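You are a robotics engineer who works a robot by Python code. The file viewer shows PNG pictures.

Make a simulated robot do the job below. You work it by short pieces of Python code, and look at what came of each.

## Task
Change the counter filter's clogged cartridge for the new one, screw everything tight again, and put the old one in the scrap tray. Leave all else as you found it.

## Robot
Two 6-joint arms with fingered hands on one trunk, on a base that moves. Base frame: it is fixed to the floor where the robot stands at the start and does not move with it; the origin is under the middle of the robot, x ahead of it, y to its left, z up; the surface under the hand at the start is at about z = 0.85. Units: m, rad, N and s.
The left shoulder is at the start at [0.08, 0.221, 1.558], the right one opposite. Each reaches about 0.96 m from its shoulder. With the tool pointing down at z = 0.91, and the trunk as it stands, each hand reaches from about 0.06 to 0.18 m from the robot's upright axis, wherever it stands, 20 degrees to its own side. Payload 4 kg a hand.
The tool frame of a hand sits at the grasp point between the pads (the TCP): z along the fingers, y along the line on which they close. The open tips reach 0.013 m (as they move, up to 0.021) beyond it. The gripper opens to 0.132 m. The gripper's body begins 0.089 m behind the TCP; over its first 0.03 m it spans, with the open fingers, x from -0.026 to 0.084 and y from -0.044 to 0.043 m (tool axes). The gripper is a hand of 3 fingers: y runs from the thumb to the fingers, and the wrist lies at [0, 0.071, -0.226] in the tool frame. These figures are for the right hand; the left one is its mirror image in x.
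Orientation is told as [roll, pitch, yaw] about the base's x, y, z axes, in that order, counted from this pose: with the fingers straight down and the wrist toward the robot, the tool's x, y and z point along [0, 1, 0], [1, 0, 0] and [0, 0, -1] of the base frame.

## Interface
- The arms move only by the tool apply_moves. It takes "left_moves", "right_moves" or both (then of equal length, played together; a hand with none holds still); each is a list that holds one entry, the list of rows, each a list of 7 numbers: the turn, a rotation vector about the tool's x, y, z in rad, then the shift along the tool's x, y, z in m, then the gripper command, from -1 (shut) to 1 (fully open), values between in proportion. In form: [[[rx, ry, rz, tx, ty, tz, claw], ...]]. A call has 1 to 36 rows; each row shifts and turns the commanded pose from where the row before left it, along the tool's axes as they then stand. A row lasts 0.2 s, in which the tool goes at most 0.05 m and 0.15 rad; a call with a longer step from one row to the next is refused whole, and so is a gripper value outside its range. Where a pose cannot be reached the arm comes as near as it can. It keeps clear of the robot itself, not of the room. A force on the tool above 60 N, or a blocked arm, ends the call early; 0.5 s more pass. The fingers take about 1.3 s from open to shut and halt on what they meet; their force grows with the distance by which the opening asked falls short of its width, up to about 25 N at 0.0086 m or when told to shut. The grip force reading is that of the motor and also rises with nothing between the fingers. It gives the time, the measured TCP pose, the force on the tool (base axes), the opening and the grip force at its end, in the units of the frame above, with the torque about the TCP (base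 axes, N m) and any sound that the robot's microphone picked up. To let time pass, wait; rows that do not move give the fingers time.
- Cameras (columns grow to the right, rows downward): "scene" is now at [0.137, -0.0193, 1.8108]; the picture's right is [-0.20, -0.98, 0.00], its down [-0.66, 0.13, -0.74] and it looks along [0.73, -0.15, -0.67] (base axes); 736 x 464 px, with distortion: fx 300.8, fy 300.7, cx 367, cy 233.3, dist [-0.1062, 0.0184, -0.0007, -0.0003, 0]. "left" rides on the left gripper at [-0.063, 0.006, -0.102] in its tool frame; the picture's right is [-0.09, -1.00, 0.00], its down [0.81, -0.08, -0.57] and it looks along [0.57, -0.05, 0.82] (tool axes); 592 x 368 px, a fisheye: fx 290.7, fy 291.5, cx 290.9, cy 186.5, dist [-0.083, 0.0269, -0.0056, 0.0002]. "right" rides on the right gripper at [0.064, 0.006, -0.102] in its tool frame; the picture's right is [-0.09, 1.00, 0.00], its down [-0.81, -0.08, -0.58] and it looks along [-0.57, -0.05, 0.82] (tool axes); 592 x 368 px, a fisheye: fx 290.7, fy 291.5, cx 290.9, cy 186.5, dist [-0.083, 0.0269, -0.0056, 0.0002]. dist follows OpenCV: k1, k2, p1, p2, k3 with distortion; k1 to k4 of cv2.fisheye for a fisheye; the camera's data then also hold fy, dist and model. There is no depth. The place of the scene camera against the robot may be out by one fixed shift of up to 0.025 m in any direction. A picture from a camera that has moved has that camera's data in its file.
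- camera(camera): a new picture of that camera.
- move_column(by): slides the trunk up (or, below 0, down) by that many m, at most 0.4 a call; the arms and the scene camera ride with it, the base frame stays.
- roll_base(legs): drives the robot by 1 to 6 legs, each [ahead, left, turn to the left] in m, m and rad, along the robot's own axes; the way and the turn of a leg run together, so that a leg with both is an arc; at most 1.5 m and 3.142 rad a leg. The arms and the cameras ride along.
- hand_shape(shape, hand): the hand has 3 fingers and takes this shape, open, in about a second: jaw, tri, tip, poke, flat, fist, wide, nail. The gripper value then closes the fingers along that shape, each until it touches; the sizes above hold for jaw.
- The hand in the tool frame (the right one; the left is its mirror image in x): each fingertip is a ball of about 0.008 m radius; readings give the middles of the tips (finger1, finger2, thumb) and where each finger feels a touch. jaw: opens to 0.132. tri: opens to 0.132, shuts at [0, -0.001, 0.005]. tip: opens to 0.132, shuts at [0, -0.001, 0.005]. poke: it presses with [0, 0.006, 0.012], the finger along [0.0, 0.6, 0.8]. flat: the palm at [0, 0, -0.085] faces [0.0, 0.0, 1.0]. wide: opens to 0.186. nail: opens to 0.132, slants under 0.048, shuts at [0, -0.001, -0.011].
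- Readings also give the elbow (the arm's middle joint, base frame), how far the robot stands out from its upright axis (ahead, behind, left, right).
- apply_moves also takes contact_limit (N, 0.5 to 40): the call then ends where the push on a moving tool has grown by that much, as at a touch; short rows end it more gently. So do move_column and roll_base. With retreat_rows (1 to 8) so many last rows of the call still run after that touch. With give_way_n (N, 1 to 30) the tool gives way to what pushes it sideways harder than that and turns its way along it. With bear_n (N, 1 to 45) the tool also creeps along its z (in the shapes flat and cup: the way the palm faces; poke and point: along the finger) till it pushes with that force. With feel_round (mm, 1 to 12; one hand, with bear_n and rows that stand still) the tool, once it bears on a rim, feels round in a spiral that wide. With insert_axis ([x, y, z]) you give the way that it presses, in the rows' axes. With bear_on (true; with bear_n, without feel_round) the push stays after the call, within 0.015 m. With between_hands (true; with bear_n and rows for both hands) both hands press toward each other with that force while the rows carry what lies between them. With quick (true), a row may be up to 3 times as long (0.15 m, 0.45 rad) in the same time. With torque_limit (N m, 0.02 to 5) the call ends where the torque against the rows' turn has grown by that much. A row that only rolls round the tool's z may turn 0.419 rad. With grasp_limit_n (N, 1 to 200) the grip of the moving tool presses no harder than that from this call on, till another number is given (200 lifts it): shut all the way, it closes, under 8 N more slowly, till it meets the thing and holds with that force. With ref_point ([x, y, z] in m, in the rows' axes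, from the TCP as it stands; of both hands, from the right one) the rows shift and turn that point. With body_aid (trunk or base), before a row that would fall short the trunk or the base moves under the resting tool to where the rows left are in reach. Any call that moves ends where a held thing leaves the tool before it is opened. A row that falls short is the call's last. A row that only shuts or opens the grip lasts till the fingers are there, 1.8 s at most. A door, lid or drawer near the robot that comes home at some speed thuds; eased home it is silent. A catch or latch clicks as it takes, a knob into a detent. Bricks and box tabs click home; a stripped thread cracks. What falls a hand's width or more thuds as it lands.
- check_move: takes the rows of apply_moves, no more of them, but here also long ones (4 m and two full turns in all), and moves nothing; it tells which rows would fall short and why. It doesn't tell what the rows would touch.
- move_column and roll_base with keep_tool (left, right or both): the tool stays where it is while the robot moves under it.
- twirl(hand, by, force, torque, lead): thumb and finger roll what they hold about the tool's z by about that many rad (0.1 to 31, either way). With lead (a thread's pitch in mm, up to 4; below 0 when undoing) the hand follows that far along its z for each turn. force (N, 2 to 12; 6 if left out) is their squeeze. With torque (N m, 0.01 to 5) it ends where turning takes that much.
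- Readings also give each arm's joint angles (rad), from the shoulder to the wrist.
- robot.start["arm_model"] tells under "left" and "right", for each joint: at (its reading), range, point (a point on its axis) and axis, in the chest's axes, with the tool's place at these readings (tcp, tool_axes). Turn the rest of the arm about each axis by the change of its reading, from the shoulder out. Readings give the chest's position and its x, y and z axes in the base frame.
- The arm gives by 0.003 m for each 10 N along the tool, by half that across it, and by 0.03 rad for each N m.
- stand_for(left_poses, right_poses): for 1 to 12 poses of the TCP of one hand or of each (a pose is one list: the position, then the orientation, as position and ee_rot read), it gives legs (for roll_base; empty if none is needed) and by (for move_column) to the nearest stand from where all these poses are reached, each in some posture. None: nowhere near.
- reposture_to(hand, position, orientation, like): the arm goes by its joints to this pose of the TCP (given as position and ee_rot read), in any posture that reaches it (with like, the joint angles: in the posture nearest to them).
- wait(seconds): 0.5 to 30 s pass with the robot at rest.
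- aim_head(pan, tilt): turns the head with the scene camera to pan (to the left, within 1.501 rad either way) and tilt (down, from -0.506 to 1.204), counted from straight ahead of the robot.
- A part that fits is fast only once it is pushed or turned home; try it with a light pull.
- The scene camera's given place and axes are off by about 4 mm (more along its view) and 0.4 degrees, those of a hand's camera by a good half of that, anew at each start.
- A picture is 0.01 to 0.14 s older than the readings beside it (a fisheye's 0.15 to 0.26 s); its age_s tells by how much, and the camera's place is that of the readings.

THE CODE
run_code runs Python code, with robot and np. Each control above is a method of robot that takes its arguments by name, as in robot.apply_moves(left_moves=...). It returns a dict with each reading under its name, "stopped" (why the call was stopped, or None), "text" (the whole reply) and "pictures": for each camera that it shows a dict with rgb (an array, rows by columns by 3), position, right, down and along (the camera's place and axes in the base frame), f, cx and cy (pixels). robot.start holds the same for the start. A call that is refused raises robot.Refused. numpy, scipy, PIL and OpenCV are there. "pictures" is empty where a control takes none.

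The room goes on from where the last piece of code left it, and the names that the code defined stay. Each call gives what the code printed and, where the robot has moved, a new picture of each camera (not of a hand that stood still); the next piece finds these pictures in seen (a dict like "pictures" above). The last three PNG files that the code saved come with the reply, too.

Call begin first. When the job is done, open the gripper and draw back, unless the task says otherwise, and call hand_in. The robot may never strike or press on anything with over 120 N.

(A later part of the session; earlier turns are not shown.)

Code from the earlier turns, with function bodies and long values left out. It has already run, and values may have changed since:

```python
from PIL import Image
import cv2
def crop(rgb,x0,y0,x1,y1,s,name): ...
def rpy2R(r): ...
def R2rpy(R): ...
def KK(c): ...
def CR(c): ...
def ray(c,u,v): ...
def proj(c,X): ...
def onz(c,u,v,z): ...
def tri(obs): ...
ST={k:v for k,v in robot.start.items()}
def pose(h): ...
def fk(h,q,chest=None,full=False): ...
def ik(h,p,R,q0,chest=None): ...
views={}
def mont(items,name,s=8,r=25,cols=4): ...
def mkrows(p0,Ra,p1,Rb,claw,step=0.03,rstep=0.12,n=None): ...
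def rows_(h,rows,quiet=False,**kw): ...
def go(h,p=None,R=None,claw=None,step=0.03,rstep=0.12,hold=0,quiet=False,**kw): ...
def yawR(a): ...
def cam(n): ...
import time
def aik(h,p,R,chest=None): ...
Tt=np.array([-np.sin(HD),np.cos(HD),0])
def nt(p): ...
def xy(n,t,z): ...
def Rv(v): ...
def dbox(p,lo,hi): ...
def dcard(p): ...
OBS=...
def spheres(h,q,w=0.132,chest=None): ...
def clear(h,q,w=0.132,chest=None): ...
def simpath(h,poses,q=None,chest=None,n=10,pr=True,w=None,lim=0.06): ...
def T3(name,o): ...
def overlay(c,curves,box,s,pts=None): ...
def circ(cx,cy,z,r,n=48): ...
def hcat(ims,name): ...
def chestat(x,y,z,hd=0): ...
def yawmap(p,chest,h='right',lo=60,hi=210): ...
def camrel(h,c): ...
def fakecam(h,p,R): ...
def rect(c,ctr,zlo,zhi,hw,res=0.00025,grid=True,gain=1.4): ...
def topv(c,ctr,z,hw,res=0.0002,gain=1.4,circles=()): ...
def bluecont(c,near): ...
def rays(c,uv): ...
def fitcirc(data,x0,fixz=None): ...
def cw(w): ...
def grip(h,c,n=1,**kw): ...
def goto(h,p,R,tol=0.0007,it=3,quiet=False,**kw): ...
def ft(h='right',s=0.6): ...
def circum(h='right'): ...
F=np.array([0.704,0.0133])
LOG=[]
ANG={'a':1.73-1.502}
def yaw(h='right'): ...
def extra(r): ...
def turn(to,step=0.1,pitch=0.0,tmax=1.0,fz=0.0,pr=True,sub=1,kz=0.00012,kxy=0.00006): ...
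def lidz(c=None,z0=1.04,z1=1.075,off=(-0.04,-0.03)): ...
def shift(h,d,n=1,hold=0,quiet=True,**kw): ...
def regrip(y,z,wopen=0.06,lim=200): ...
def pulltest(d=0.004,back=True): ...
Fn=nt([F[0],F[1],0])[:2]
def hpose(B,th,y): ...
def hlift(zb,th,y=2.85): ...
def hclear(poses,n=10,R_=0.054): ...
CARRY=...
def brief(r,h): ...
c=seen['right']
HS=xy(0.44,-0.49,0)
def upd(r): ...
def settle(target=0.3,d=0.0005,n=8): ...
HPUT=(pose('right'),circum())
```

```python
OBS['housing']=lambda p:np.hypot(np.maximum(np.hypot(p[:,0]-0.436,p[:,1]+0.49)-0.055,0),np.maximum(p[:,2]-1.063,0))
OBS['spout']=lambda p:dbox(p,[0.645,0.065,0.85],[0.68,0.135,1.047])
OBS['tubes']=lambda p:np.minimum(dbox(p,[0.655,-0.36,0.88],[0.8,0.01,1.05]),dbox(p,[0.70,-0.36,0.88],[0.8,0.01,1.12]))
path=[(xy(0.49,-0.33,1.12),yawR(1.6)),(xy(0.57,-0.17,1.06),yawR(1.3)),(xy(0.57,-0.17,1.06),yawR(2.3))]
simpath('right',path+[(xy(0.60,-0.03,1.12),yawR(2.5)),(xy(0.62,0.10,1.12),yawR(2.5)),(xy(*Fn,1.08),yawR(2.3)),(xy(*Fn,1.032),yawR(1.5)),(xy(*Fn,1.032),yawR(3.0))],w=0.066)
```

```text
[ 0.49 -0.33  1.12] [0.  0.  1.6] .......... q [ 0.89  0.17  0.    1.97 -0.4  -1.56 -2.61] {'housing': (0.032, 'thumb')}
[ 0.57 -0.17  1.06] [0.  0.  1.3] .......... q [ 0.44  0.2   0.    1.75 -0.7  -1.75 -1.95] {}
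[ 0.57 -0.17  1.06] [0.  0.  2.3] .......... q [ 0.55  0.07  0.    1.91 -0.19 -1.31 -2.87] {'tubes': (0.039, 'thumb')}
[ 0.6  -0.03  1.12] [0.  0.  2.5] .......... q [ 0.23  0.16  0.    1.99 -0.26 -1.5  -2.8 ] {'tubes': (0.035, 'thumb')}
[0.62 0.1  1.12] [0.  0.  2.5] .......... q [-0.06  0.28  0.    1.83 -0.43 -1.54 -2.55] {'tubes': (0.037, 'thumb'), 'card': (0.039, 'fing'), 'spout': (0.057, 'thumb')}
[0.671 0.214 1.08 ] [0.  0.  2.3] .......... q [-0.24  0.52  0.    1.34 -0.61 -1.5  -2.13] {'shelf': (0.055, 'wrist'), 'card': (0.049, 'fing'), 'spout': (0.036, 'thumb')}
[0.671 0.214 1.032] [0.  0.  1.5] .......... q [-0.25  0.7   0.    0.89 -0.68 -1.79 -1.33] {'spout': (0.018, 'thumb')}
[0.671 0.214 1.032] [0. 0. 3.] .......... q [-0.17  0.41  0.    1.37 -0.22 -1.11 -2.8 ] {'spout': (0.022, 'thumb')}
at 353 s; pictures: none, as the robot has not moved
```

```python
path=[(xy(0.49,-0.33,1.12),yawR(1.6)),(xy(0.57,-0.17,1.06),yawR(1.3)),(xy(0.57,-0.17,1.06),yawR(2.3)),(xy(0.60,-0.03,1.12),yawR(2.5)),(xy(0.62,0.10,1.12),yawR(2.5)),(xy(*Fn,1.08),yawR(2.3))]
for i,(p,R) in enumerate(path):
    r=go('right',p,R)
    if r['stopped']: break
    ft(); views[f'c{i}']=cam('right')
upd(robot.aim_head(pan=-0.25,tilt=0.85))
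hcat([Image.fromarray(views[k]['rgb']) for k in('c0','c1','c2')],'a.png')
Lnut=cam('left'); rect(Lnut,F,0.98,1.10,0.06,res=0.00015).save('b.png')
```

```text
right t 355.0 p [0.3727, -0.4566, 1.1216] rpy [-0.01, -0.003, 1.6] F [-0.7, 1.4, 0.0] T [0.01, -0.04, 0.0] w 0.0661 gf 0.0 | stop: None 
right t 357.6 p [0.4989, -0.3265, 1.0579] rpy [0.002, 0.005, 1.304] F [0.3, 0.0, -0.2] T [0.0, 0.01, 0.03] w 0.0661 gf 0.1 | stop: None 
right t 360.6 p [0.4998, -0.3261, 1.0613] rpy [-0.006, 0.004, 2.297] F [0.1, 0.3, 0.1] T [0.04, 0.0, 0.03] w 0.0661 gf 0.1 | stop: None 
right t 363.2 p [0.566, -0.198, 1.1211] rpy [0.004, -0.001, 2.5] F [-0.9, -0.5, 0.6] T [0.02, -0.02, 0.02] w 0.0661 gf 0.0 | stop: None 
right t 365.4 p [0.6231, -0.0834, 1.1178] rpy [0.004, -0.001, 2.5] F [-0.7, 0.2, 0.3] T [0.01, 0.01, 0.04] w 0.0661 gf 0.0 | stop: None 
right t 368.4 p [0.7049, 0.0088, 1.0778] rpy [0.004, -0.002, 2.306] F [-0.1, -0.4, 0.5] T [0.0, 0.03, 0.03] w 0.0661 gf 0.1 | stop: None
at 370 s; pictures: scene, right, a.png, b.png
```

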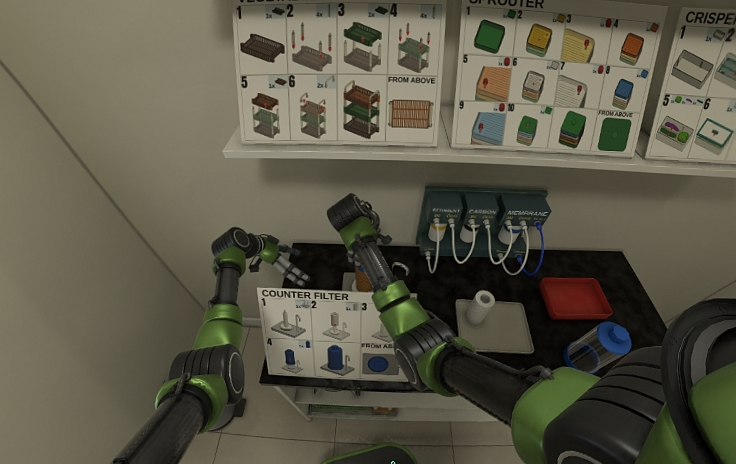

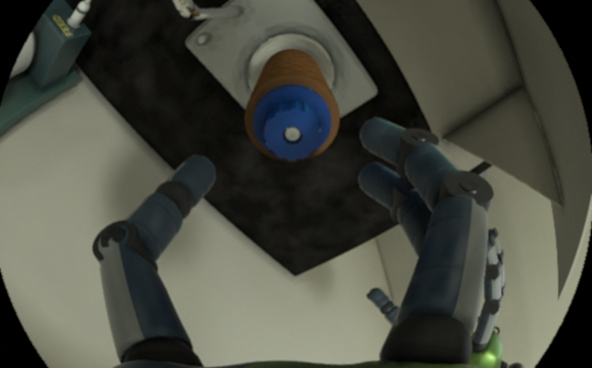

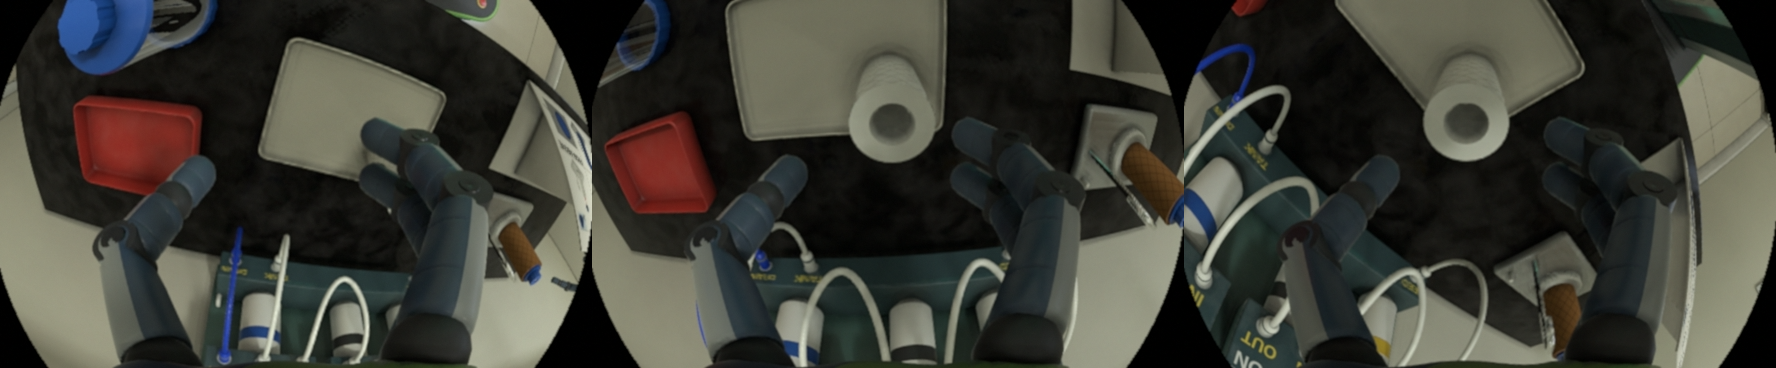

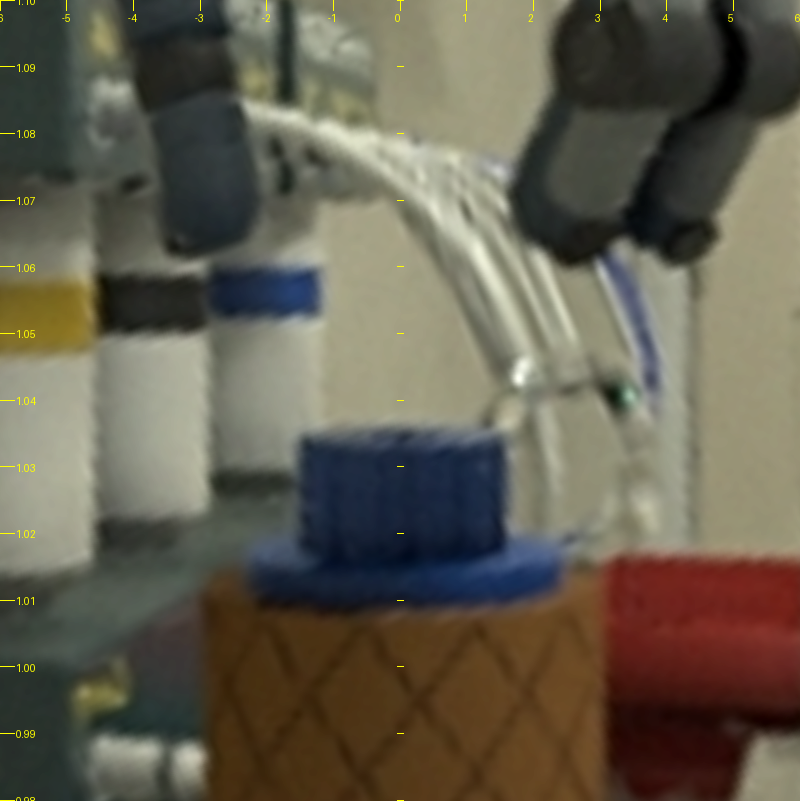

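```python
grip('right',cw(0.048),1,quiet=True)
goto('right',np.array([F[0],F[1],1.055]),yawR(1.5),tol=0.0012)
goto('right',np.array([F[0],F[1],1.034]),yawR(1.5),tol=0.0012,contact_limit=4)
ft(); a=rect(cam('left'),F,0.98,1.10,0.06,res=0.0002)
r=grip('right',-1,3,grasp_limit_n=8); ft(); print(circum(),ST['right_mean force'],ST['right_touch'])
hcat([a,rect(cam('left'),F,0.98,1.10,0.06,res=0.0002)],'a.png')
```

```text
right t 376.2 p [0.7038, 0.0131, 1.0541] rpy [0.001, -0.001, 1.493] F [0.5, -0.1, -0.2] T [-0.02, -0.02, -0.01] w 0.0483 gf 0.0 | stop: None 
right t 377.5 p [0.7035, 0.014, 1.0347] rpy [-0.001, 0.0, 1.501] F [-0.6, -0.5, -0.3] T [0.02, 0.01, 0.01] w 0.0483 gf 0.1 | stop: None 
right t 379.7 p [0.7034, 0.0135, 1.0347] rpy [-0.001, -0.002, 1.501] F [-0.3, -0.4, -0.8] T [0.04, 0.0, -0.01] w 0.0234 gf 5.2 | stop: None 
(array([0.0008, 0.0004]), np.float64(0.014112032500516576), array([0.7026, 0.0141, 1.0347])) [0.69, -1.1, -0.14] [[0.01, 0.015, 0.0055], [-0.0079, 0.0126, 0.0043], [0.0018, -0.0155, 0.004]]
at 380 s; pictures: scene, right, a.png
```

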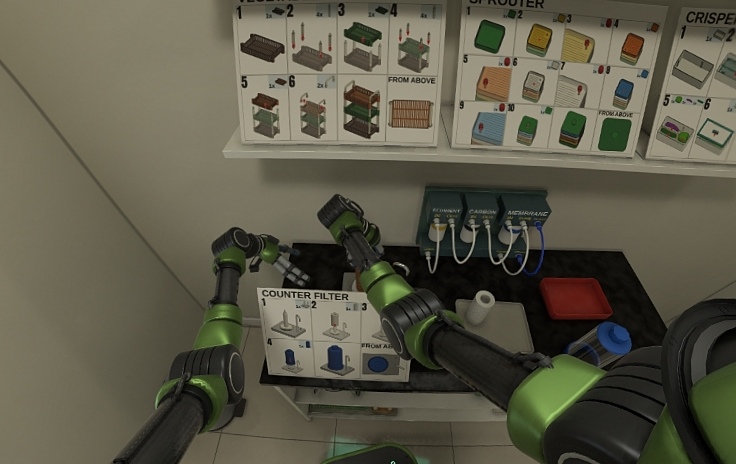

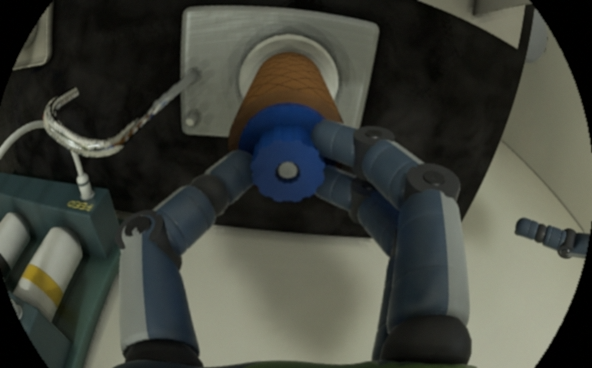

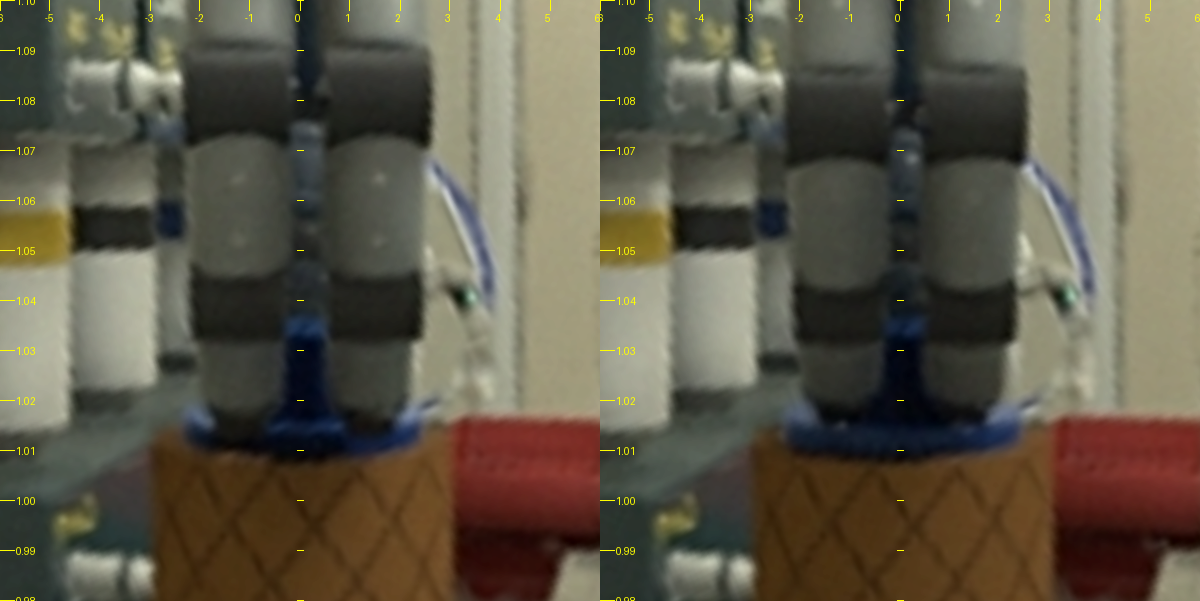

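```python
HLOG=list(LOG); LOG.clear(); ANG['a']=0
views['nut0']=cam('right')
r=grip('right',-1,3,grasp_limit_n=200)
turn(1.8,step=0.03,tmax=0.9) and turn(2.2,step=0.08) and turn(3.0,step=0.27,sub=2)
def nutz(c=None):
    c=cam('left') if c is None else c
    return rect(c,F,0.99,1.07,0.045,res=0.00015)
hcat([nutz(Lnut),nutz()],'a.png')
```

```text
right t 381.0 p [0.7036, 0.0137, 1.0342] rpy [-0.001, -0.002, 1.501] F [1.4, -1.9, 0.3] T [0.01, 0.0, 0.07] w 0.0241 gf 17.2 | stop: None 
ang 0.03 yaw 1.53 Tz -0.06 [0.7032, 0.0131, 1.0345] [0.3, -0.9, -0.6] 0.0241 {}
ang 0.06 yaw 1.56 Tz 0.00 [0.7034, 0.0131, 1.0343] [-2.0, -1.4, 1.5] 0.0242 {}
ang 0.08 yaw 1.58 Tz -0.03 [0.7035, 0.0132, 1.0343] [-1.6, -1.2, -0.1] 0.0241 {}
ang 0.12 yaw 1.62 Tz -0.04 [0.7035, 0.0133, 1.0343] [-1.9, -0.6, 0.0] 0.0241 {}
ang 0.15 yaw 1.65 Tz -0.05 [0.7035, 0.0135, 1.0344] [0.3, -4.0, -0.6] 0.024 {}
ang 0.18 yaw 1.68 Tz -0.05 [0.7035, 0.0135, 1.0343] [0.5, -2.7, 0.5] 0.024 {}
ang 0.20 yaw 1.71 Tz -0.05 [0.7035, 0.0135, 1.0343] [1.3, -3.1, -0.6] 0.024 {}
ang 0.24 yaw 1.74 Tz -0.05 [0.7035, 0.0135, 1.0343] [1.3, -2.0, -0.9] 0.024 {}
ang 0.26 yaw 1.76 Tz -0.03 [0.7035, 0.0135, 1.0343] [-0.1, -3.4, 0.4] 0.024 {}
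ang 0.30 yaw 1.80 Tz -0.04 [0.7036, 0.0135, 1.0344] [0.0, -1.1, -0.3] 0.0241 {}
ang 0.38 yaw 1.88 Tz -0.01 [0.7036, 0.0134, 1.0343] [-1.6, 1.2, 1.7] 0.0242 {}
ang 0.46 yaw 1.96 Tz -0.03 [0.7044, 0.0132, 1.034] [0.6, 2.0, 1.6] 0.0241 {}
ang 0.54 yaw 2.04 Tz -0.04 [0.7044, 0.0133, 1.034] [0.0, 0.7, 3.2] 0.0241 {}
ang 0.62 yaw 2.12 Tz -0.08 [0.7044, 0.0135, 1.0343] [-0.7, 1.3, -0.2] 0.0241 {}
ang 0.70 yaw 2.20 Tz -0.04 [0.7044, 0.0135, 1.0343] [0.0, 2.4, 0.0] 0.0244 {}
ang 0.97 yaw 2.47 Tz -0.04 [0.7041, 0.015, 1.0349] [-0.7, 1.5, 0.8] 0.0244 {}
ang 1.24 yaw 2.74 Tz -0.02 [0.7041, 0.0152, 1.035] [-0.7, 2.8, -0.3] 0.0236 {}
ang 1.50 yaw 3.00 Tz 0.01 [0.7051, 0.0143, 1.034] [-1.4, 2.3, -0.3] 0.0236 {}
at 394 s; pictures: scene, right, a.png
```

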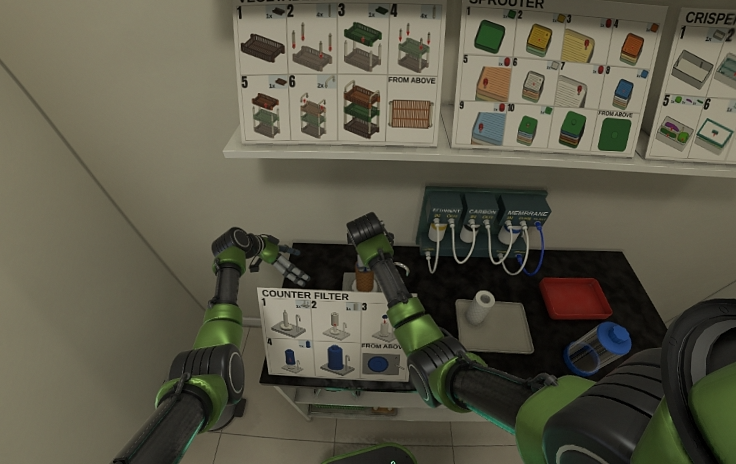

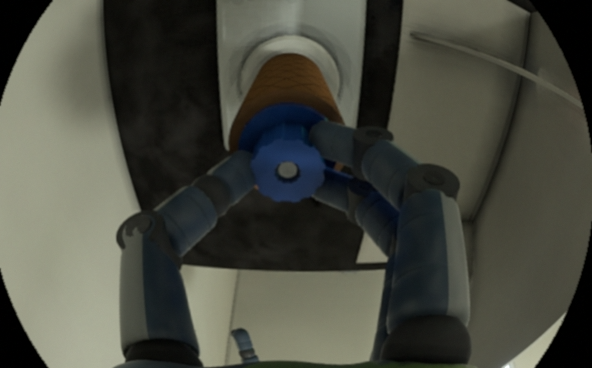

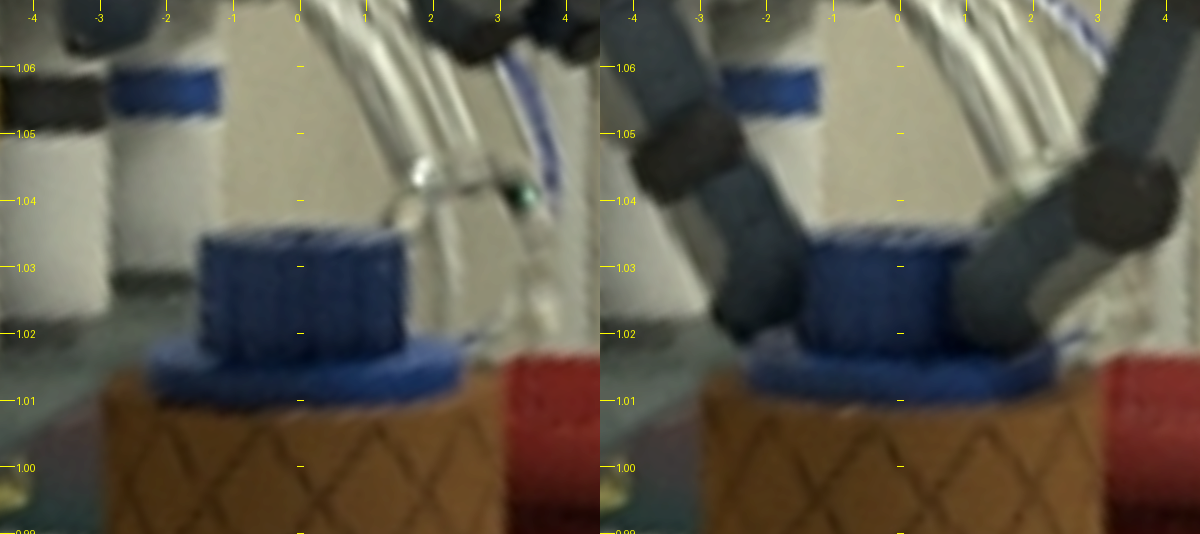

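```python
def nuttop(c=None):
    c=cam('left') if c is None else c
    res=0.0001; z1=1.06; im=np.array(rect(c,F,1.025,z1,0.02,res=res,grid=False,gain=1)).astype(float)
    s=im[:,int(0.013/res):int(0.018/res)].mean(1); b=s[:,0]
    g=np.gradient(cv2.GaussianBlur(b[:,None],(1,31),6)[:,0]); return round(float(z1-g.argmin()*res),4)
def pulltest(d=0.004,back=True,fn=nuttop):
    f0=ft()['right_mean force']; z0=ST['right_position'][2]; shift('right',[0,0,d],n=2); f1=ft()['right_mean force']; z=ST['right_position'][2]; lz=fn()
    if back: shift('right',[0,0,-d],n=2)
    return f0[2],f1[2],round(z-z0,4),lz
print(nuttop(Lnut),nuttop())
for k in range(4):
    regrip(1.5,1.0345+0.0015*ANG['a']/6.283,wopen=0.046,lim=14)
    ok=turn(3.0,step=0.38,sub=3,pitch=0.0015,pr=False)
    n0=nuttop(); pt=pulltest(0.003)
    print('ang %.2f'%ANG['a'],'Tz',[round(a[1],2) for a in LOG[-4:]],n0,pt)
    if not ok or pt[1]>-1.0: break
hcat([nutz(Lnut),nutz()],'a.png')
```

```text
1.0358 1.0362
  regrip [0.7041, 0.0132, 1.0358] 0.0245 ctr [0.7028 0.0138] F [0.3, 0.8, 1.1] {}
ang 3.00 Tz [-0.05, 0.0, 0.01, -0.05] 1.0364 (-0.07, -4.15, 0.0002, 1.0365)
  regrip [0.704, 0.0162, 1.035] 0.0249 ctr [0.7018 0.015 ] F [0.1, 0.2, -0.4] {}
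ang 4.49 Tz [-0.01, -0.05, -0.09, -0.04] 1.0368 (-0.03, -6.85, -0.0002, 1.037)
  regrip [0.7034, 0.0135, 1.0357] 0.0249 ctr [0.7058 0.0145] F [-0.5, -1.2, 0.5] {}
ang 5.99 Tz [-0.05, -0.01, -0.06, 0.01] 1.0372 (0.11, -5.57, 0.0008, 1.0365)
  regrip [0.7029, 0.0128, 1.0353] 0.0272 ctr [0.7062 0.0143] F [-2.1, -1.2, -0.2] {}
ang 7.49 Tz [-0.06, -0.02, -0.02, -0.04] 1.0378 (0.12, -3.44, -0.0007, 1.0379)
at 449 s; pictures: scene, a.png
```

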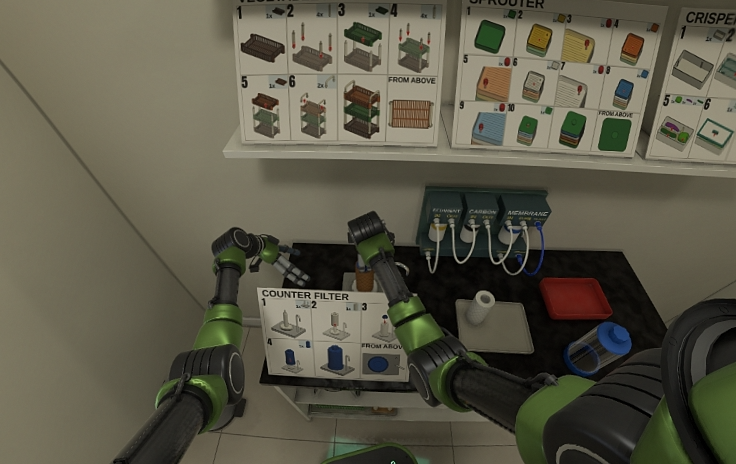

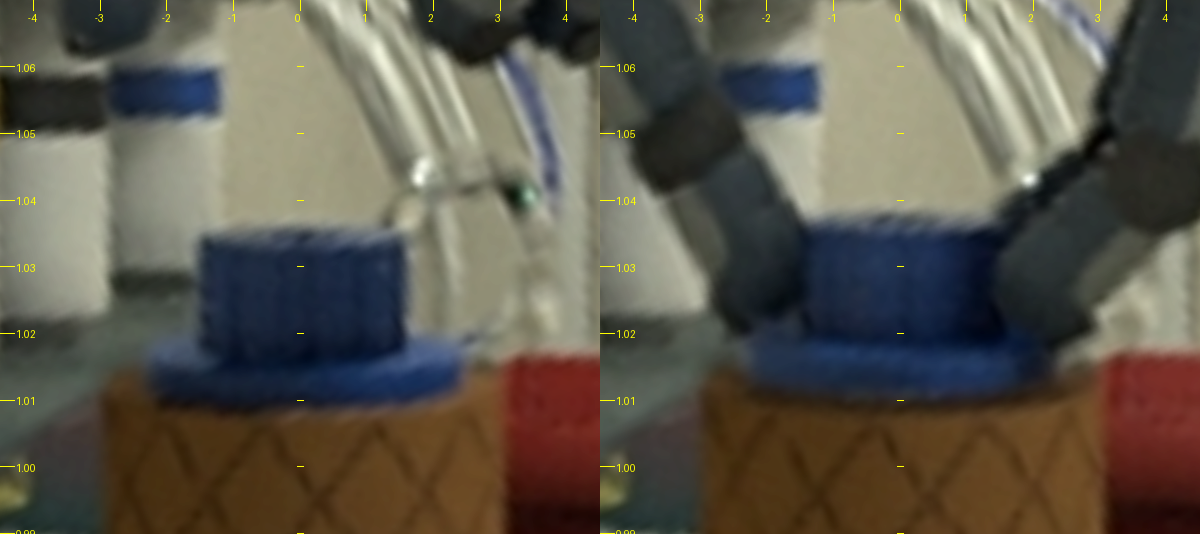

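```python
t0=time.time()
def nutstrokes(n):
    for k in range(n):
        regrip(1.5,1.0355+0.0015*ANG['a']/6.283,wopen=0.046,lim=14)
        ok=turn(3.0,step=0.38,sub=3,pitch=0.0015,pr=False)
        n0=nuttop(); pt=pulltest(0.004)
        print('ang %.2f'%ANG['a'],'Tz',[round(a[1],2) for a in LOG[-4:]],n0,pt)
        if not ok or pt[1]>-1.0: break
nutstrokes(8)
hcat([nutz(Lnut),nutz()],'a.png'); print(time.time()-t0); _=cam('right')
```

```text
  regrip [0.7033, 0.0142, 1.0366] 0.0264 ctr [0.7045 0.0127] F [-0.3, 0.2, -0.1] {}
ang 8.98 Tz [-0.07, -0.01, -0.03, -0.05] 1.0383 (2.0, -4.83, 0.0013, 1.0382)
  regrip [0.7043, 0.0117, 1.0375] 0.0243 ctr [0.7034 0.0123] F [1.6, -1.1, -1.1] {}
ang 10.48 Tz [-0.03, -0.08, -0.04, -0.04] 1.0386 (-0.48, -5.34, 0.0005, 1.0349)
  regrip [0.704, 0.0133, 1.0376] 0.0256 ctr [0.7037 0.0124] F [-0.2, -0.4, 0.2] {}
ang 11.98 Tz [-0.02, -0.05, -0.03, -0.05] 1.0393 (-0.4, -6.95, 0.0007, 1.0385)
  regrip [0.705, 0.0126, 1.0374] 0.0247 ctr [0.704  0.0135] F [1.1, -1.6, -0.5] {}
ang 13.48 Tz [-0.05, -0.06, -0.02, -0.07] 1.039 (0.03, -5.21, 0.0015, 1.0394)
  regrip [0.7039, 0.0134, 1.04] 0.0247 ctr [0.7021 0.0138] F [1.9, 0.6, 0.5] {}
ang 14.97 Tz [-0.06, -0.07, -0.08, -0.07] 1.04 (-0.37, -4.64, 0.0005, 1.04)
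  regrip [0.7049, 0.0133, 1.0399] 0.0235 ctr [0.7026 0.0138] F [0.7, -0.7, 0.9] {}
ang 16.46 Tz [-0.04, -0.05, -0.01, -0.04] 1.04 (0.16, -6.17, 0.0009, 1.0401)
  regrip [0.7035, 0.0152, 1.0377] 0.0241 ctr [0.7014 0.0146] F [-0.2, -0.5, 0.6] {}
ang 17.97 Tz [-0.02, -0.05, -0.02, -0.03] 1.0407 (-0.09, -6.96, 0.0005, 1.0404)
  regrip [0.7054, 0.0147, 1.039] 0.0261 ctr [0.7019 0.0135] F [0.7, 0.1, -0.1] {}
ang 19.47 Tz [0.0, -0.06, -0.06, -0.06] 1.0406 (0.34, -7.08, -0.0002, 1.0407)
250.9847822189331
at 566 s; pictures: scene, right, a.png
```

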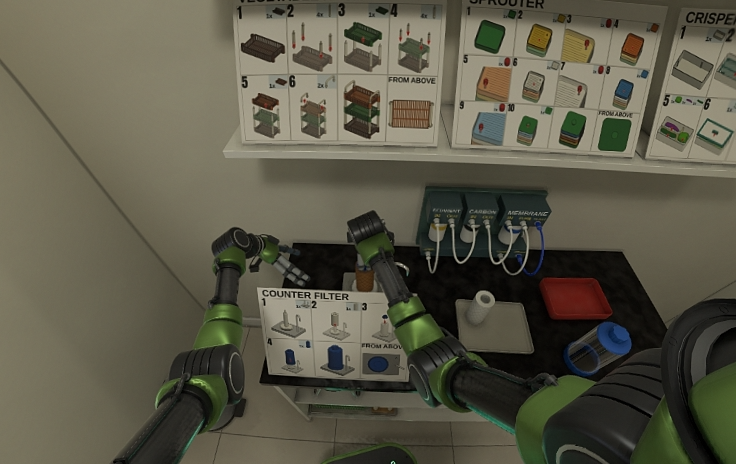

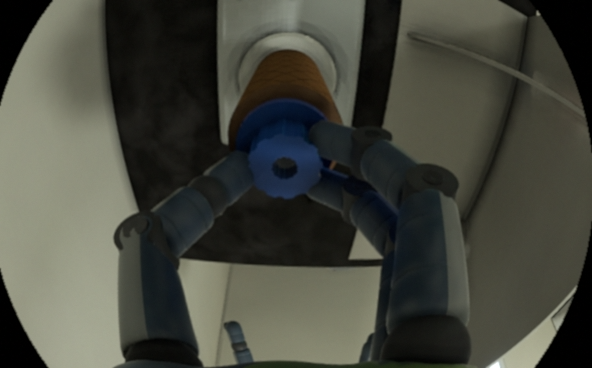

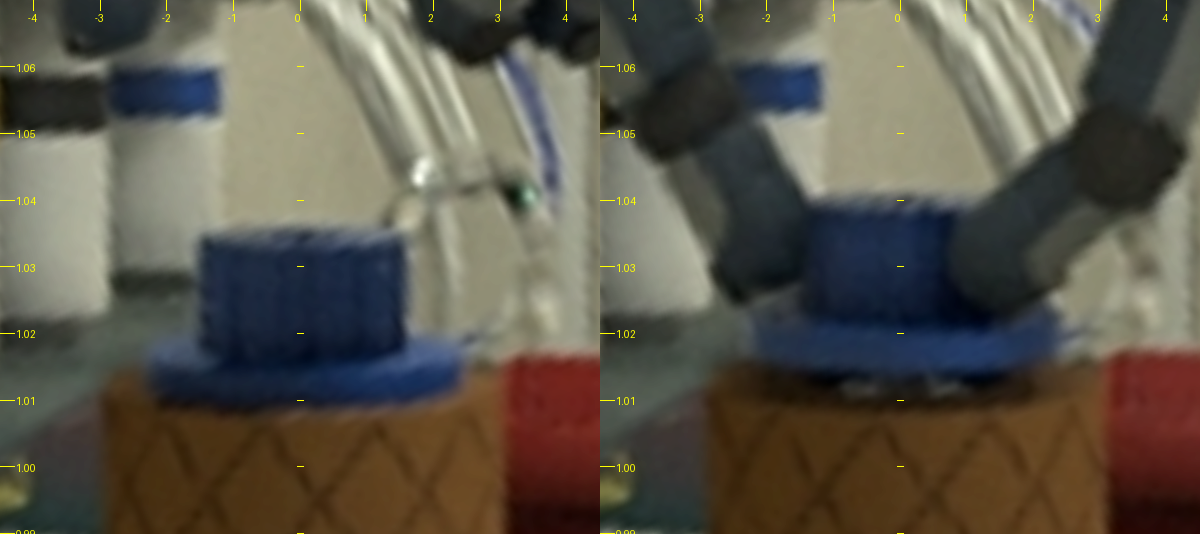

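```python
nutstrokes(9)
hcat([nutz(Lnut),nutz()],'a.png')
```

```text
regrip [0.7042, 0.0134, 1.0395] 0.0262 ctr [0.7059 0.0136] F [-0.2, 0.4, 0.4] {}
ang 20.98 Tz [-0.03, -0.01, -0.03, -0.05] 1.041 (-0.09, -5.02, 0.0019, 1.0409)
  regrip [0.7058, 0.0152, 1.04] 0.025 ctr [0.7048 0.0131] F [0.3, 1.9, 0.1] {}
ang 22.47 Tz [-0.05, -0.04, -0.03, -0.06] 1.0414 (-0.18, -8.46, 0.0009, 1.0412)
  regrip [0.7025, 0.0116, 1.0427] 0.0239 ctr [0.7042 0.0131] F [-0.6, -1.4, -0.3] {}
ang 23.98 Tz [-0.06, -0.05, -0.02, -0.01] 1.0411 (0.01, -6.12, 0.0013, 1.0409)
  regrip [0.704, 0.0137, 1.041] 0.0235 ctr [0.7032 0.0123] F [1.1, 0.0, -0.6] {}
ang 25.48 Tz [-0.03, -0.05, -0.03, -0.01] 1.0411 (0.37, -6.83, 0.0001, 1.0429)
  regrip [0.7047, 0.0122, 1.0418] 0.0246 ctr [0.7048 0.0139] F [0.1, 0.8, 0.8] {}
ang 26.98 Tz [-0.03, -0.01, -0.03, -0.02] 1.0418 (0.46, -2.05, 0.0033, 1.0443)
  regrip [0.7043, 0.0137, 1.0419] 0.0225 ctr [0.7025 0.015 ] F [-0.5, -1.4, -0.4] {}
ang 28.48 Tz [-0.02, -0.02, 0.01, 0.04] 1.0422 (0.32, -0.94, 0.0046, 1.0458)
at 656 s; pictures: scene, right, a.png
```

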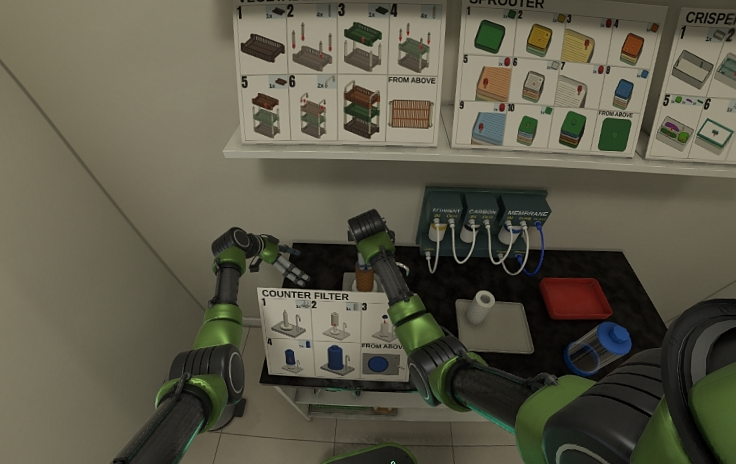

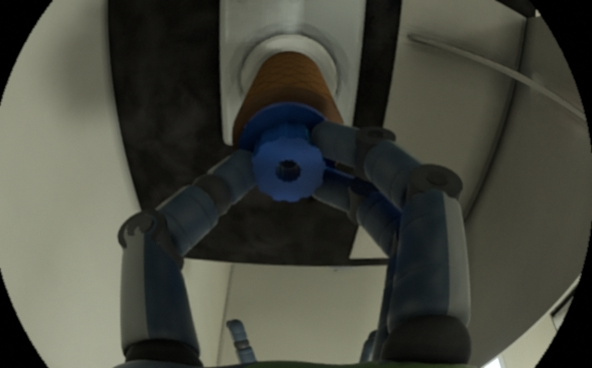

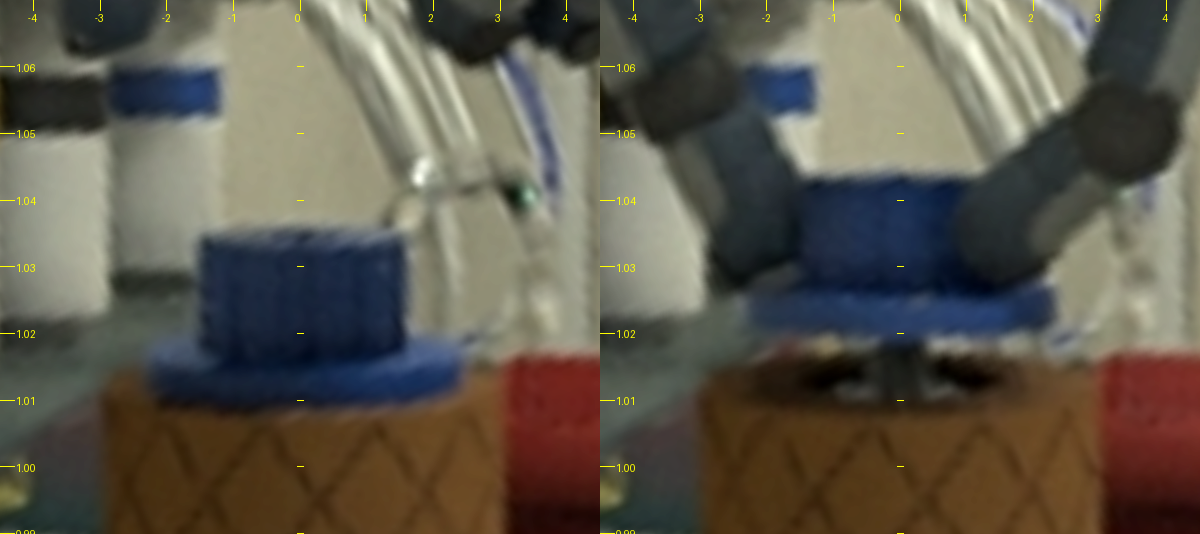

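```python
NUTOFF=pose('right'); print(NUTOFF[0],circum())
for i in range(7):
    r=shift('right',[0,0,0.004],n=2,quiet=False,contact_limit=5)
    if r['stopped']: break
ft(); views['l_stud']=cam('left'); views['r_nutheld']=cam('right')
rect(views['l_stud'],F,0.99,1.10,0.045,res=0.00015).save('a.png')
```

```text
[0.704  0.0138 1.0435] (array([0.0028, 0.0011]), np.float64(0.013363420574994907), array([0.7025, 0.0111, 1.0435]))
right t 657.2 p [0.7044, 0.0135, 1.0474] rpy [0.0, 0.0, 3.002] F [0.0, 0.7, 0.7] T [0.01, -0.02, 0.01] w 0.0233 gf 13.7 | stop: None 
right t 658.1 p [0.7043, 0.0139, 1.051] rpy [0.0, 0.0, 3.002] F [0.1, 1.5, -1.2] T [0.01, -0.01, 0.01] w 0.0233 gf 13.8 | stop: None 
right t 659.0 p [0.7044, 0.0129, 1.0557] rpy [0.0, 0.002, 3.002] F [-0.1, 0.1, -0.4] T [-0.02, 0.02, 0.02] w 0.0233 gf 13.7 | stop: None 
right t 659.9 p [0.7042, 0.0114, 1.059] rpy [0.0, 0.0, 3.002] F [-0.9, 0.3, 0.4] T [-0.01, 0.0, 0.03] w 0.0233 gf 14.4 | stop: None 
right t 660.6 p [0.7032, 0.0116, 1.0613] rpy [0.0, 0.0, 3.002] F [-0.7, -0.7, -0.8] T [-0.02, 0.0, 0.0] w 0.0233 gf 13.5 | stop: None 
right t 661.5 p [0.7039, 0.0132, 1.0676] rpy [0.0, 0.0, 3.004] F [-0.3, -0.3, -0.7] T [0.01, -0.01, -0.01] w 0.0231 gf 14.0 | stop: None 
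right t 662.4 p [0.7055, 0.0126, 1.0711] rpy [0.0, 0.0, 3.002] F [-0.4, 0.7, -0.6] T [0.05, 0.0, -0.01] w 0.0226 gf 13.8 | stop: None
at 663 s; pictures: scene, right, a.png
```

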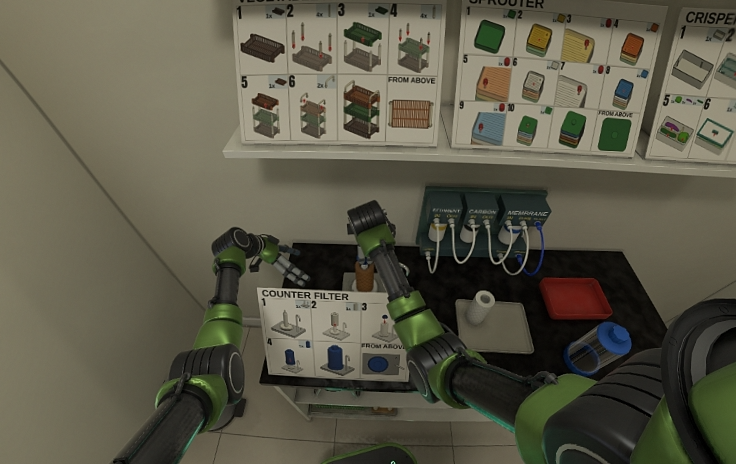

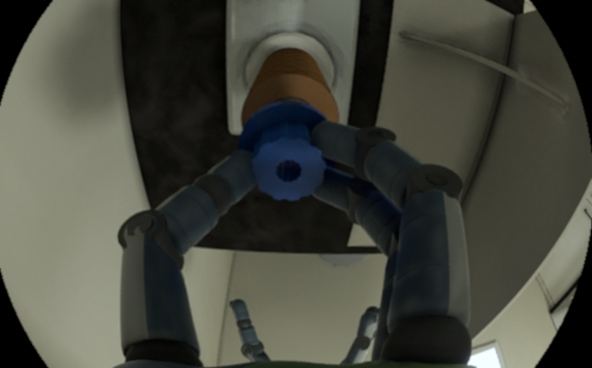

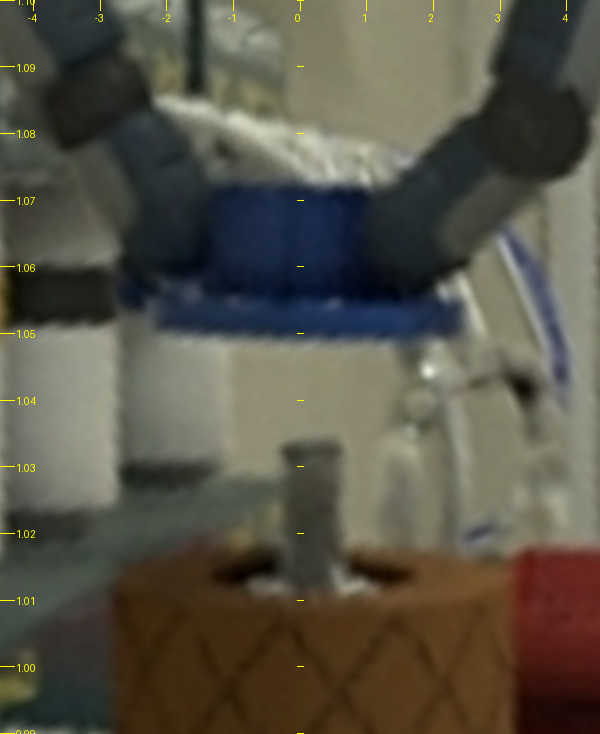

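```python
c0,c1,c2=views['c0'],views['c1'],views['c2']; r18=views['r18']
for c,u,v in[(c0,290,37),(c0,447,91),(c0,258,154),(c1,154,140),(c1,351,131)]: print('white',nt(onz(c,u,v,0.858)))
T3('redBR',[(c0,80,180),(c1,41,213),(r18,243,259)])
T3('redFR',[(c0,74,98),(c1,12,139),(r18,209,183)])
T3('redFL',[(c0,202,104),(c1,99,110),(r18,356,148)])
NC=T3('newcart',[(c1,299,123),(c2,282,122),(r18,547,155)])
OBS['newcart']=lambda p:np.hypot(np.maximum(np.hypot(p[:,0]-nt(NC)[0],p[:,1]-nt(NC)[1])-0.031,0),np.maximum(p[:,2]-0.985,0))
NS=xy(0.515,-0.30,0)
pathN=[(xy(*Fn,1.095),yawR(2.8)),(xy(0.63,0.10,1.12),yawR(2.6)),(xy(0.59,-0.03,1.11),yawR(2.4)),(xy(0.53,-0.20,1.07),yawR(1.9)),(NS+[0,0,1.02],yawR(1.7)),(NS+[0,0,0.875],yawR(1.7))]
simpath('right',pathN,w=0.046)
```

```text
white [ 0.4592 -0.3384  0.858 ]
white [ 0.4621 -0.1049  0.858 ]
white [ 0.6323 -0.3457  0.858 ]
white [ 0.6368 -0.3477  0.858 ]
white [ 0.6463 -0.106   0.858 ]
redBR [ 0.5086 -0.8422  0.8852] nt [ 0.7282 -0.6615  0.8852] [ 1.2 -0.3 -0.2 -1.1 -0.7  1.9]
redFR [ 0.3602 -0.7878  0.8799] nt [ 0.5704 -0.652   0.8799] [ 1.3 -2.   0.1 -1.3 -0.3  4. ]
redFL [ 0.432  -0.5837  0.8464] nt [ 0.5808 -0.4359  0.8464] [ 1.3  3.9 -1.1 -1.2 -1.7 -1.9]
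newcart [ 0.5134 -0.3239  0.9751] nt [ 0.5846 -0.1636  0.9751] [ 2.  -0.8 -0.7 -2.1  0.2  0.8]
[0.671 0.214 1.095] [0.  0.  2.8] .......... q [-0.19  0.45  0.    1.49 -0.35 -1.33 -2.63] {'spout': (0.056, 'fing'), 'shelf': (0.05, 'wrist')}
[0.63 0.1  1.12] [0.  0.  2.6] .......... q [-0.04  0.28  0.    1.82 -0.36 -1.5  -2.65] {'shelf': (0.05, 'wrist'), 'spout': (0.047, 'thumb')}
[ 0.59 -0.03  1.11] [0.  0.  2.4] .......... q [ 0.21  0.13  0.    2.   -0.33 -1.5  -2.7 ] {'shelf': (0.059, 'wrist'), 'card': (0.042, 'fing'), 'spout': (0.055, 'thumb'), 'tubes': (0.041, 'thumb')}
[ 0.53 -0.2   1.07] [0.  0.  1.9] .......... q [ 0.6   0.04  0.    1.99 -0.4  -1.44 -2.56] {'tubes': (0.056, 'thumb')}
[ 0.515 -0.3    1.02 ] [0.  0.  1.7] .......... q [ 0.81  0.09  0.    1.77 -0.4  -1.29 -2.51] {}
[ 0.515 -0.3    0.875] [0.  0.  1.7] .......... q [ 0.81  0.11  0.    1.33 -0.5  -0.9  -2.3 ] {'top': (0.008, 'fing')}
at 663 s; pictures: none, as the robot has not moved
```

```python
for p,R in pathN[:5]:
    r=go('right',p,R,step=0.02,rstep=0.08,quiet=True)
    if r['stopped']: break
else:
    goto('right',NS+[0,0,0.895],yawR(1.7),step=0.02,tol=0.0015)
    r=go('right',NS+[0,0,0.862],yawR(1.7),step=0.002,contact_limit=2.5); ft(); print(ST['right_mean force'])
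```

```text
right t 677.2 p [0.4066, -0.4329, 0.8969] rpy [0.001, 0.003, 1.699] F [0.2, 0.8, -0.1] T [0.04, -0.02, -0.02] w 0.0225 gf 13.1 | stop: None 
right t 680.5 p [0.4067, -0.4354, 0.8764] rpy [0.003, 0.003, 1.699] F [-0.2, 0.0, 0.6] T [0.03, 0.01, 0.01] w 0.0225 gf 13.4 | stop: stopped in row 14 (right hand): the force on the tool changed by as much as was asked; the commanded pose now lies on the row's line, as far along as the tool got {'stopped in row 14 (right hand)': "the force on the tool changed by as much as was asked; the commanded pose now lies on the row's line, as far along as the tool got"}
[0.32, -0.43, 0.74]
at 681 s; pictures: scene, right
```

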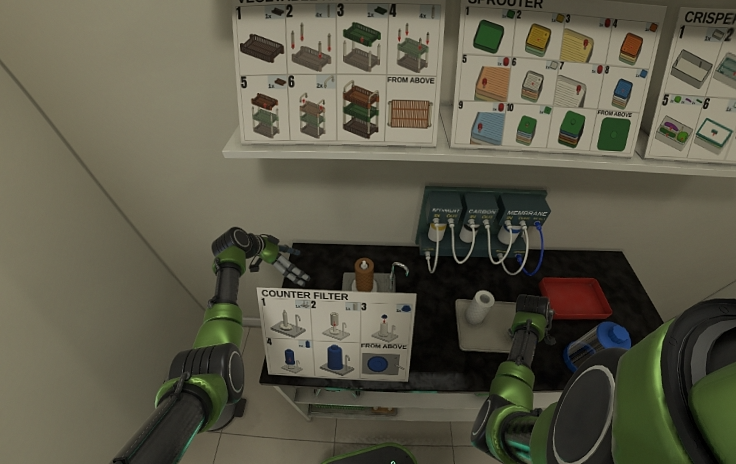

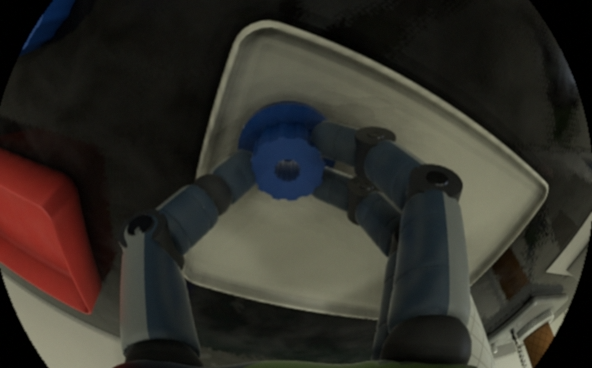

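```python
NPUT=pose('right')
grip('right',cw(0.048),2); views['r_nutput']=cam('right')
go('right',pose('right')[0]+[0,0,0.05],step=0.015); ft(); views['r_nut1']=cam('right')
go('right',NS+[0,0,1.03],yawR(1.7))
CB=0.975-0.885
def cpose(B,th,y,cb=None):
    R=Rv(-Tt*np.radians(th))@yawR(y); return B-R[:,2]*(CB if cb is None else cb),R
back=[pathN[3],pathN[2],pathN[1],(xy(*Fn,1.085),yawR(2.4))]
CL_=[cpose(xy(*Fn,0.885),0,2.4),cpose(xy(*Fn,0.995),0,2.4),cpose(xy(*Fn,1.02),4,2.45),cpose(xy(*Fn,1.05),10,2.55),cpose(xy(0.63,0.19,1.07),10,2.6),cpose(xy(0.605,0.08,1.075),8,2.6),cpose(xy(0.595,-0.03,1.06),4,2.45),cpose(xy(0.585,-0.2,1.04),0,2.1),cpose(xy(0.60,-0.38,1.03),0,1.8)]
q,ok=simpath('right',back+CL_,w=0.075)
ch=(np.array(ST['chest position'])-[0,0,0.09],np.array(ST['chest axes']).T)
RS=xy(0.64,-0.51,0)
q2=min(aik('right',*CL_[-1],ch),key=lambda a:abs(a-q).max())
simpath('right',[cpose(RS+[0,0,0.95],0,1.65),cpose(RS+[0,0,0.85],0,1.65)],q=q2,chest=ch,w=0.075)
ql=min(aik('left',*pose('left'),ch),key=lambda a:abs(a-np.array(ST['left_joint angles'])).max()); print(ql,clear('left',ql,chest=ch))
```

```text
right t 682.5 p [0.4065, -0.4352, 0.8763] rpy [0.001, 0.005, 1.698] F [-0.3, 0.2, -0.1] T [0.01, 0.0, 0.03] w 0.0477 gf 0.1 | stop: None 
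right t 683.8 p [0.4061, -0.4357, 0.9263] rpy [0.001, 0.003, 1.698] F [1.4, -0.1, -0.3] T [0.03, 0.0, 0.02] w 0.0478 gf 0.1 | stop: None 
right t 685.8 p [0.4102, -0.4312, 1.0319] rpy [-0.001, -0.001, 1.699] F [0.1, 0.2, -0.1] T [0.01, -0.01, 0.0] w 0.0478 gf 0.1 | stop: None 
[ 0.53 -0.2   1.07] [0.  0.  1.9] .......... q [ 0.59  0.04  0.    1.99 -0.41 -1.45 -2.56] {}
[ 0.59 -0.03  1.11] [0.  0.  2.4] .......... q [ 0.21  0.13  0.    1.99 -0.33 -1.51 -2.7 ] {'tubes': (0.049, 'thumb'), 'card': (0.049, 'fing')}
[0.63 0.1  1.12] [0.  0.  2.6] .......... q [-0.04  0.29  0.    1.82 -0.36 -1.5  -2.65] {'tubes': (0.032, 'thumb'), 'card': (0.034, 'fing'), 'spout': (0.055, 'thumb'), 'shelf': (0.055, 'wrist')}
[0.671 0.214 1.085] [0.  0.  2.4] .......... q [-0.23  0.5   0.    1.37 -0.57 -1.46 -2.23] {'shelf': (0.052, 'wrist'), 'card': (0.054, 'fing'), 'spout': (0.042, 'thumb')}
[0.671 0.214 0.975] [0.  0.  2.4] .......... q [-0.23  0.49  0.    1.08 -0.61 -1.2  -2.05] {'spout': (0.018, 'cam'), 'card': (0.052, 'fore')}
[0.671 0.214 1.085] [0.  0.  2.4] .......... q [-0.23  0.5   0.    1.37 -0.57 -1.46 -2.23] {'spout': (0.028, 'cam'), 'shelf': (0.056, 'wrist')}
[0.665 0.214 1.11 ] [-0.03  0.06  2.45] .......... q [-0.25  0.46  0.    1.51 -0.58 -1.46 -2.28] {'shelf': (0.05, 'wrist')}
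[0.655 0.214 1.139] [-0.05  0.17  2.55] .......... q [-0.27  0.39  0.    1.67 -0.6  -1.42 -2.37] {'shelf': (0.051, 'wrist')}
[0.614 0.19  1.159] [-0.04  0.17  2.6 ] .......... q [-0.27  0.29  0.    1.88 -0.57 -1.49 -2.47] {'card': (0.048, 'fing')}
[0.592 0.08  1.164] [-0.03  0.14  2.6 ] .......... q [-0.05  0.16  0.    2.1  -0.4  -1.52 -2.67] {'card': (0.036, 'fing')}
[ 0.589 -0.03   1.15 ] [-0.03  0.06  2.45] .......... q [ 0.21  0.14  0.    2.11 -0.31 -1.53 -2.76] {'card': (0.033, 'fing')}
[ 0.585 -0.2    1.13 ] [0.  0.  2.1] .......... q [ 0.58  0.22  0.    1.95 -0.29 -1.52 -2.76] {}
[ 0.6  -0.38  1.12] [0.  0.  1.8] .......... q [ 0.87  0.45  0.    1.57 -0.3  -1.38 -2.71] {'shelf': (0.053, 'wrist')}
[ 0.64 -0.51  1.04] [0.   0.   1.65] .......... q [ 0.99  0.8   0.    0.99 -0.34 -1.17 -2.61] {'shelf': (0.055, 'wrist'), 'tubes': (0.052, 'fing')}
[ 0.64 -0.51  0.94] [0.   0.   1.65] .......... q [ 0.99  0.82  0.    0.66 -0.41 -0.89 -2.48] {}
[-0.0315  0.6262  0.      1.1527  0.4939 -1.2191 -2.6909] {'shelf': (0.157, 'wrist'), 'wall': (0.154, 'thumb'), 'RO': (0.374, 'fing'), 'tubes': (0.361, 'fing'), 'card': (0.057, 'fore'), 'top': (0.147, 'thumb'), 'housing': (0.813, 'fing'), 'spout': (0.236, 'fing'), 'newcart': (0.502, 'fing')}
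at 686 s; pictures: scene, right
```

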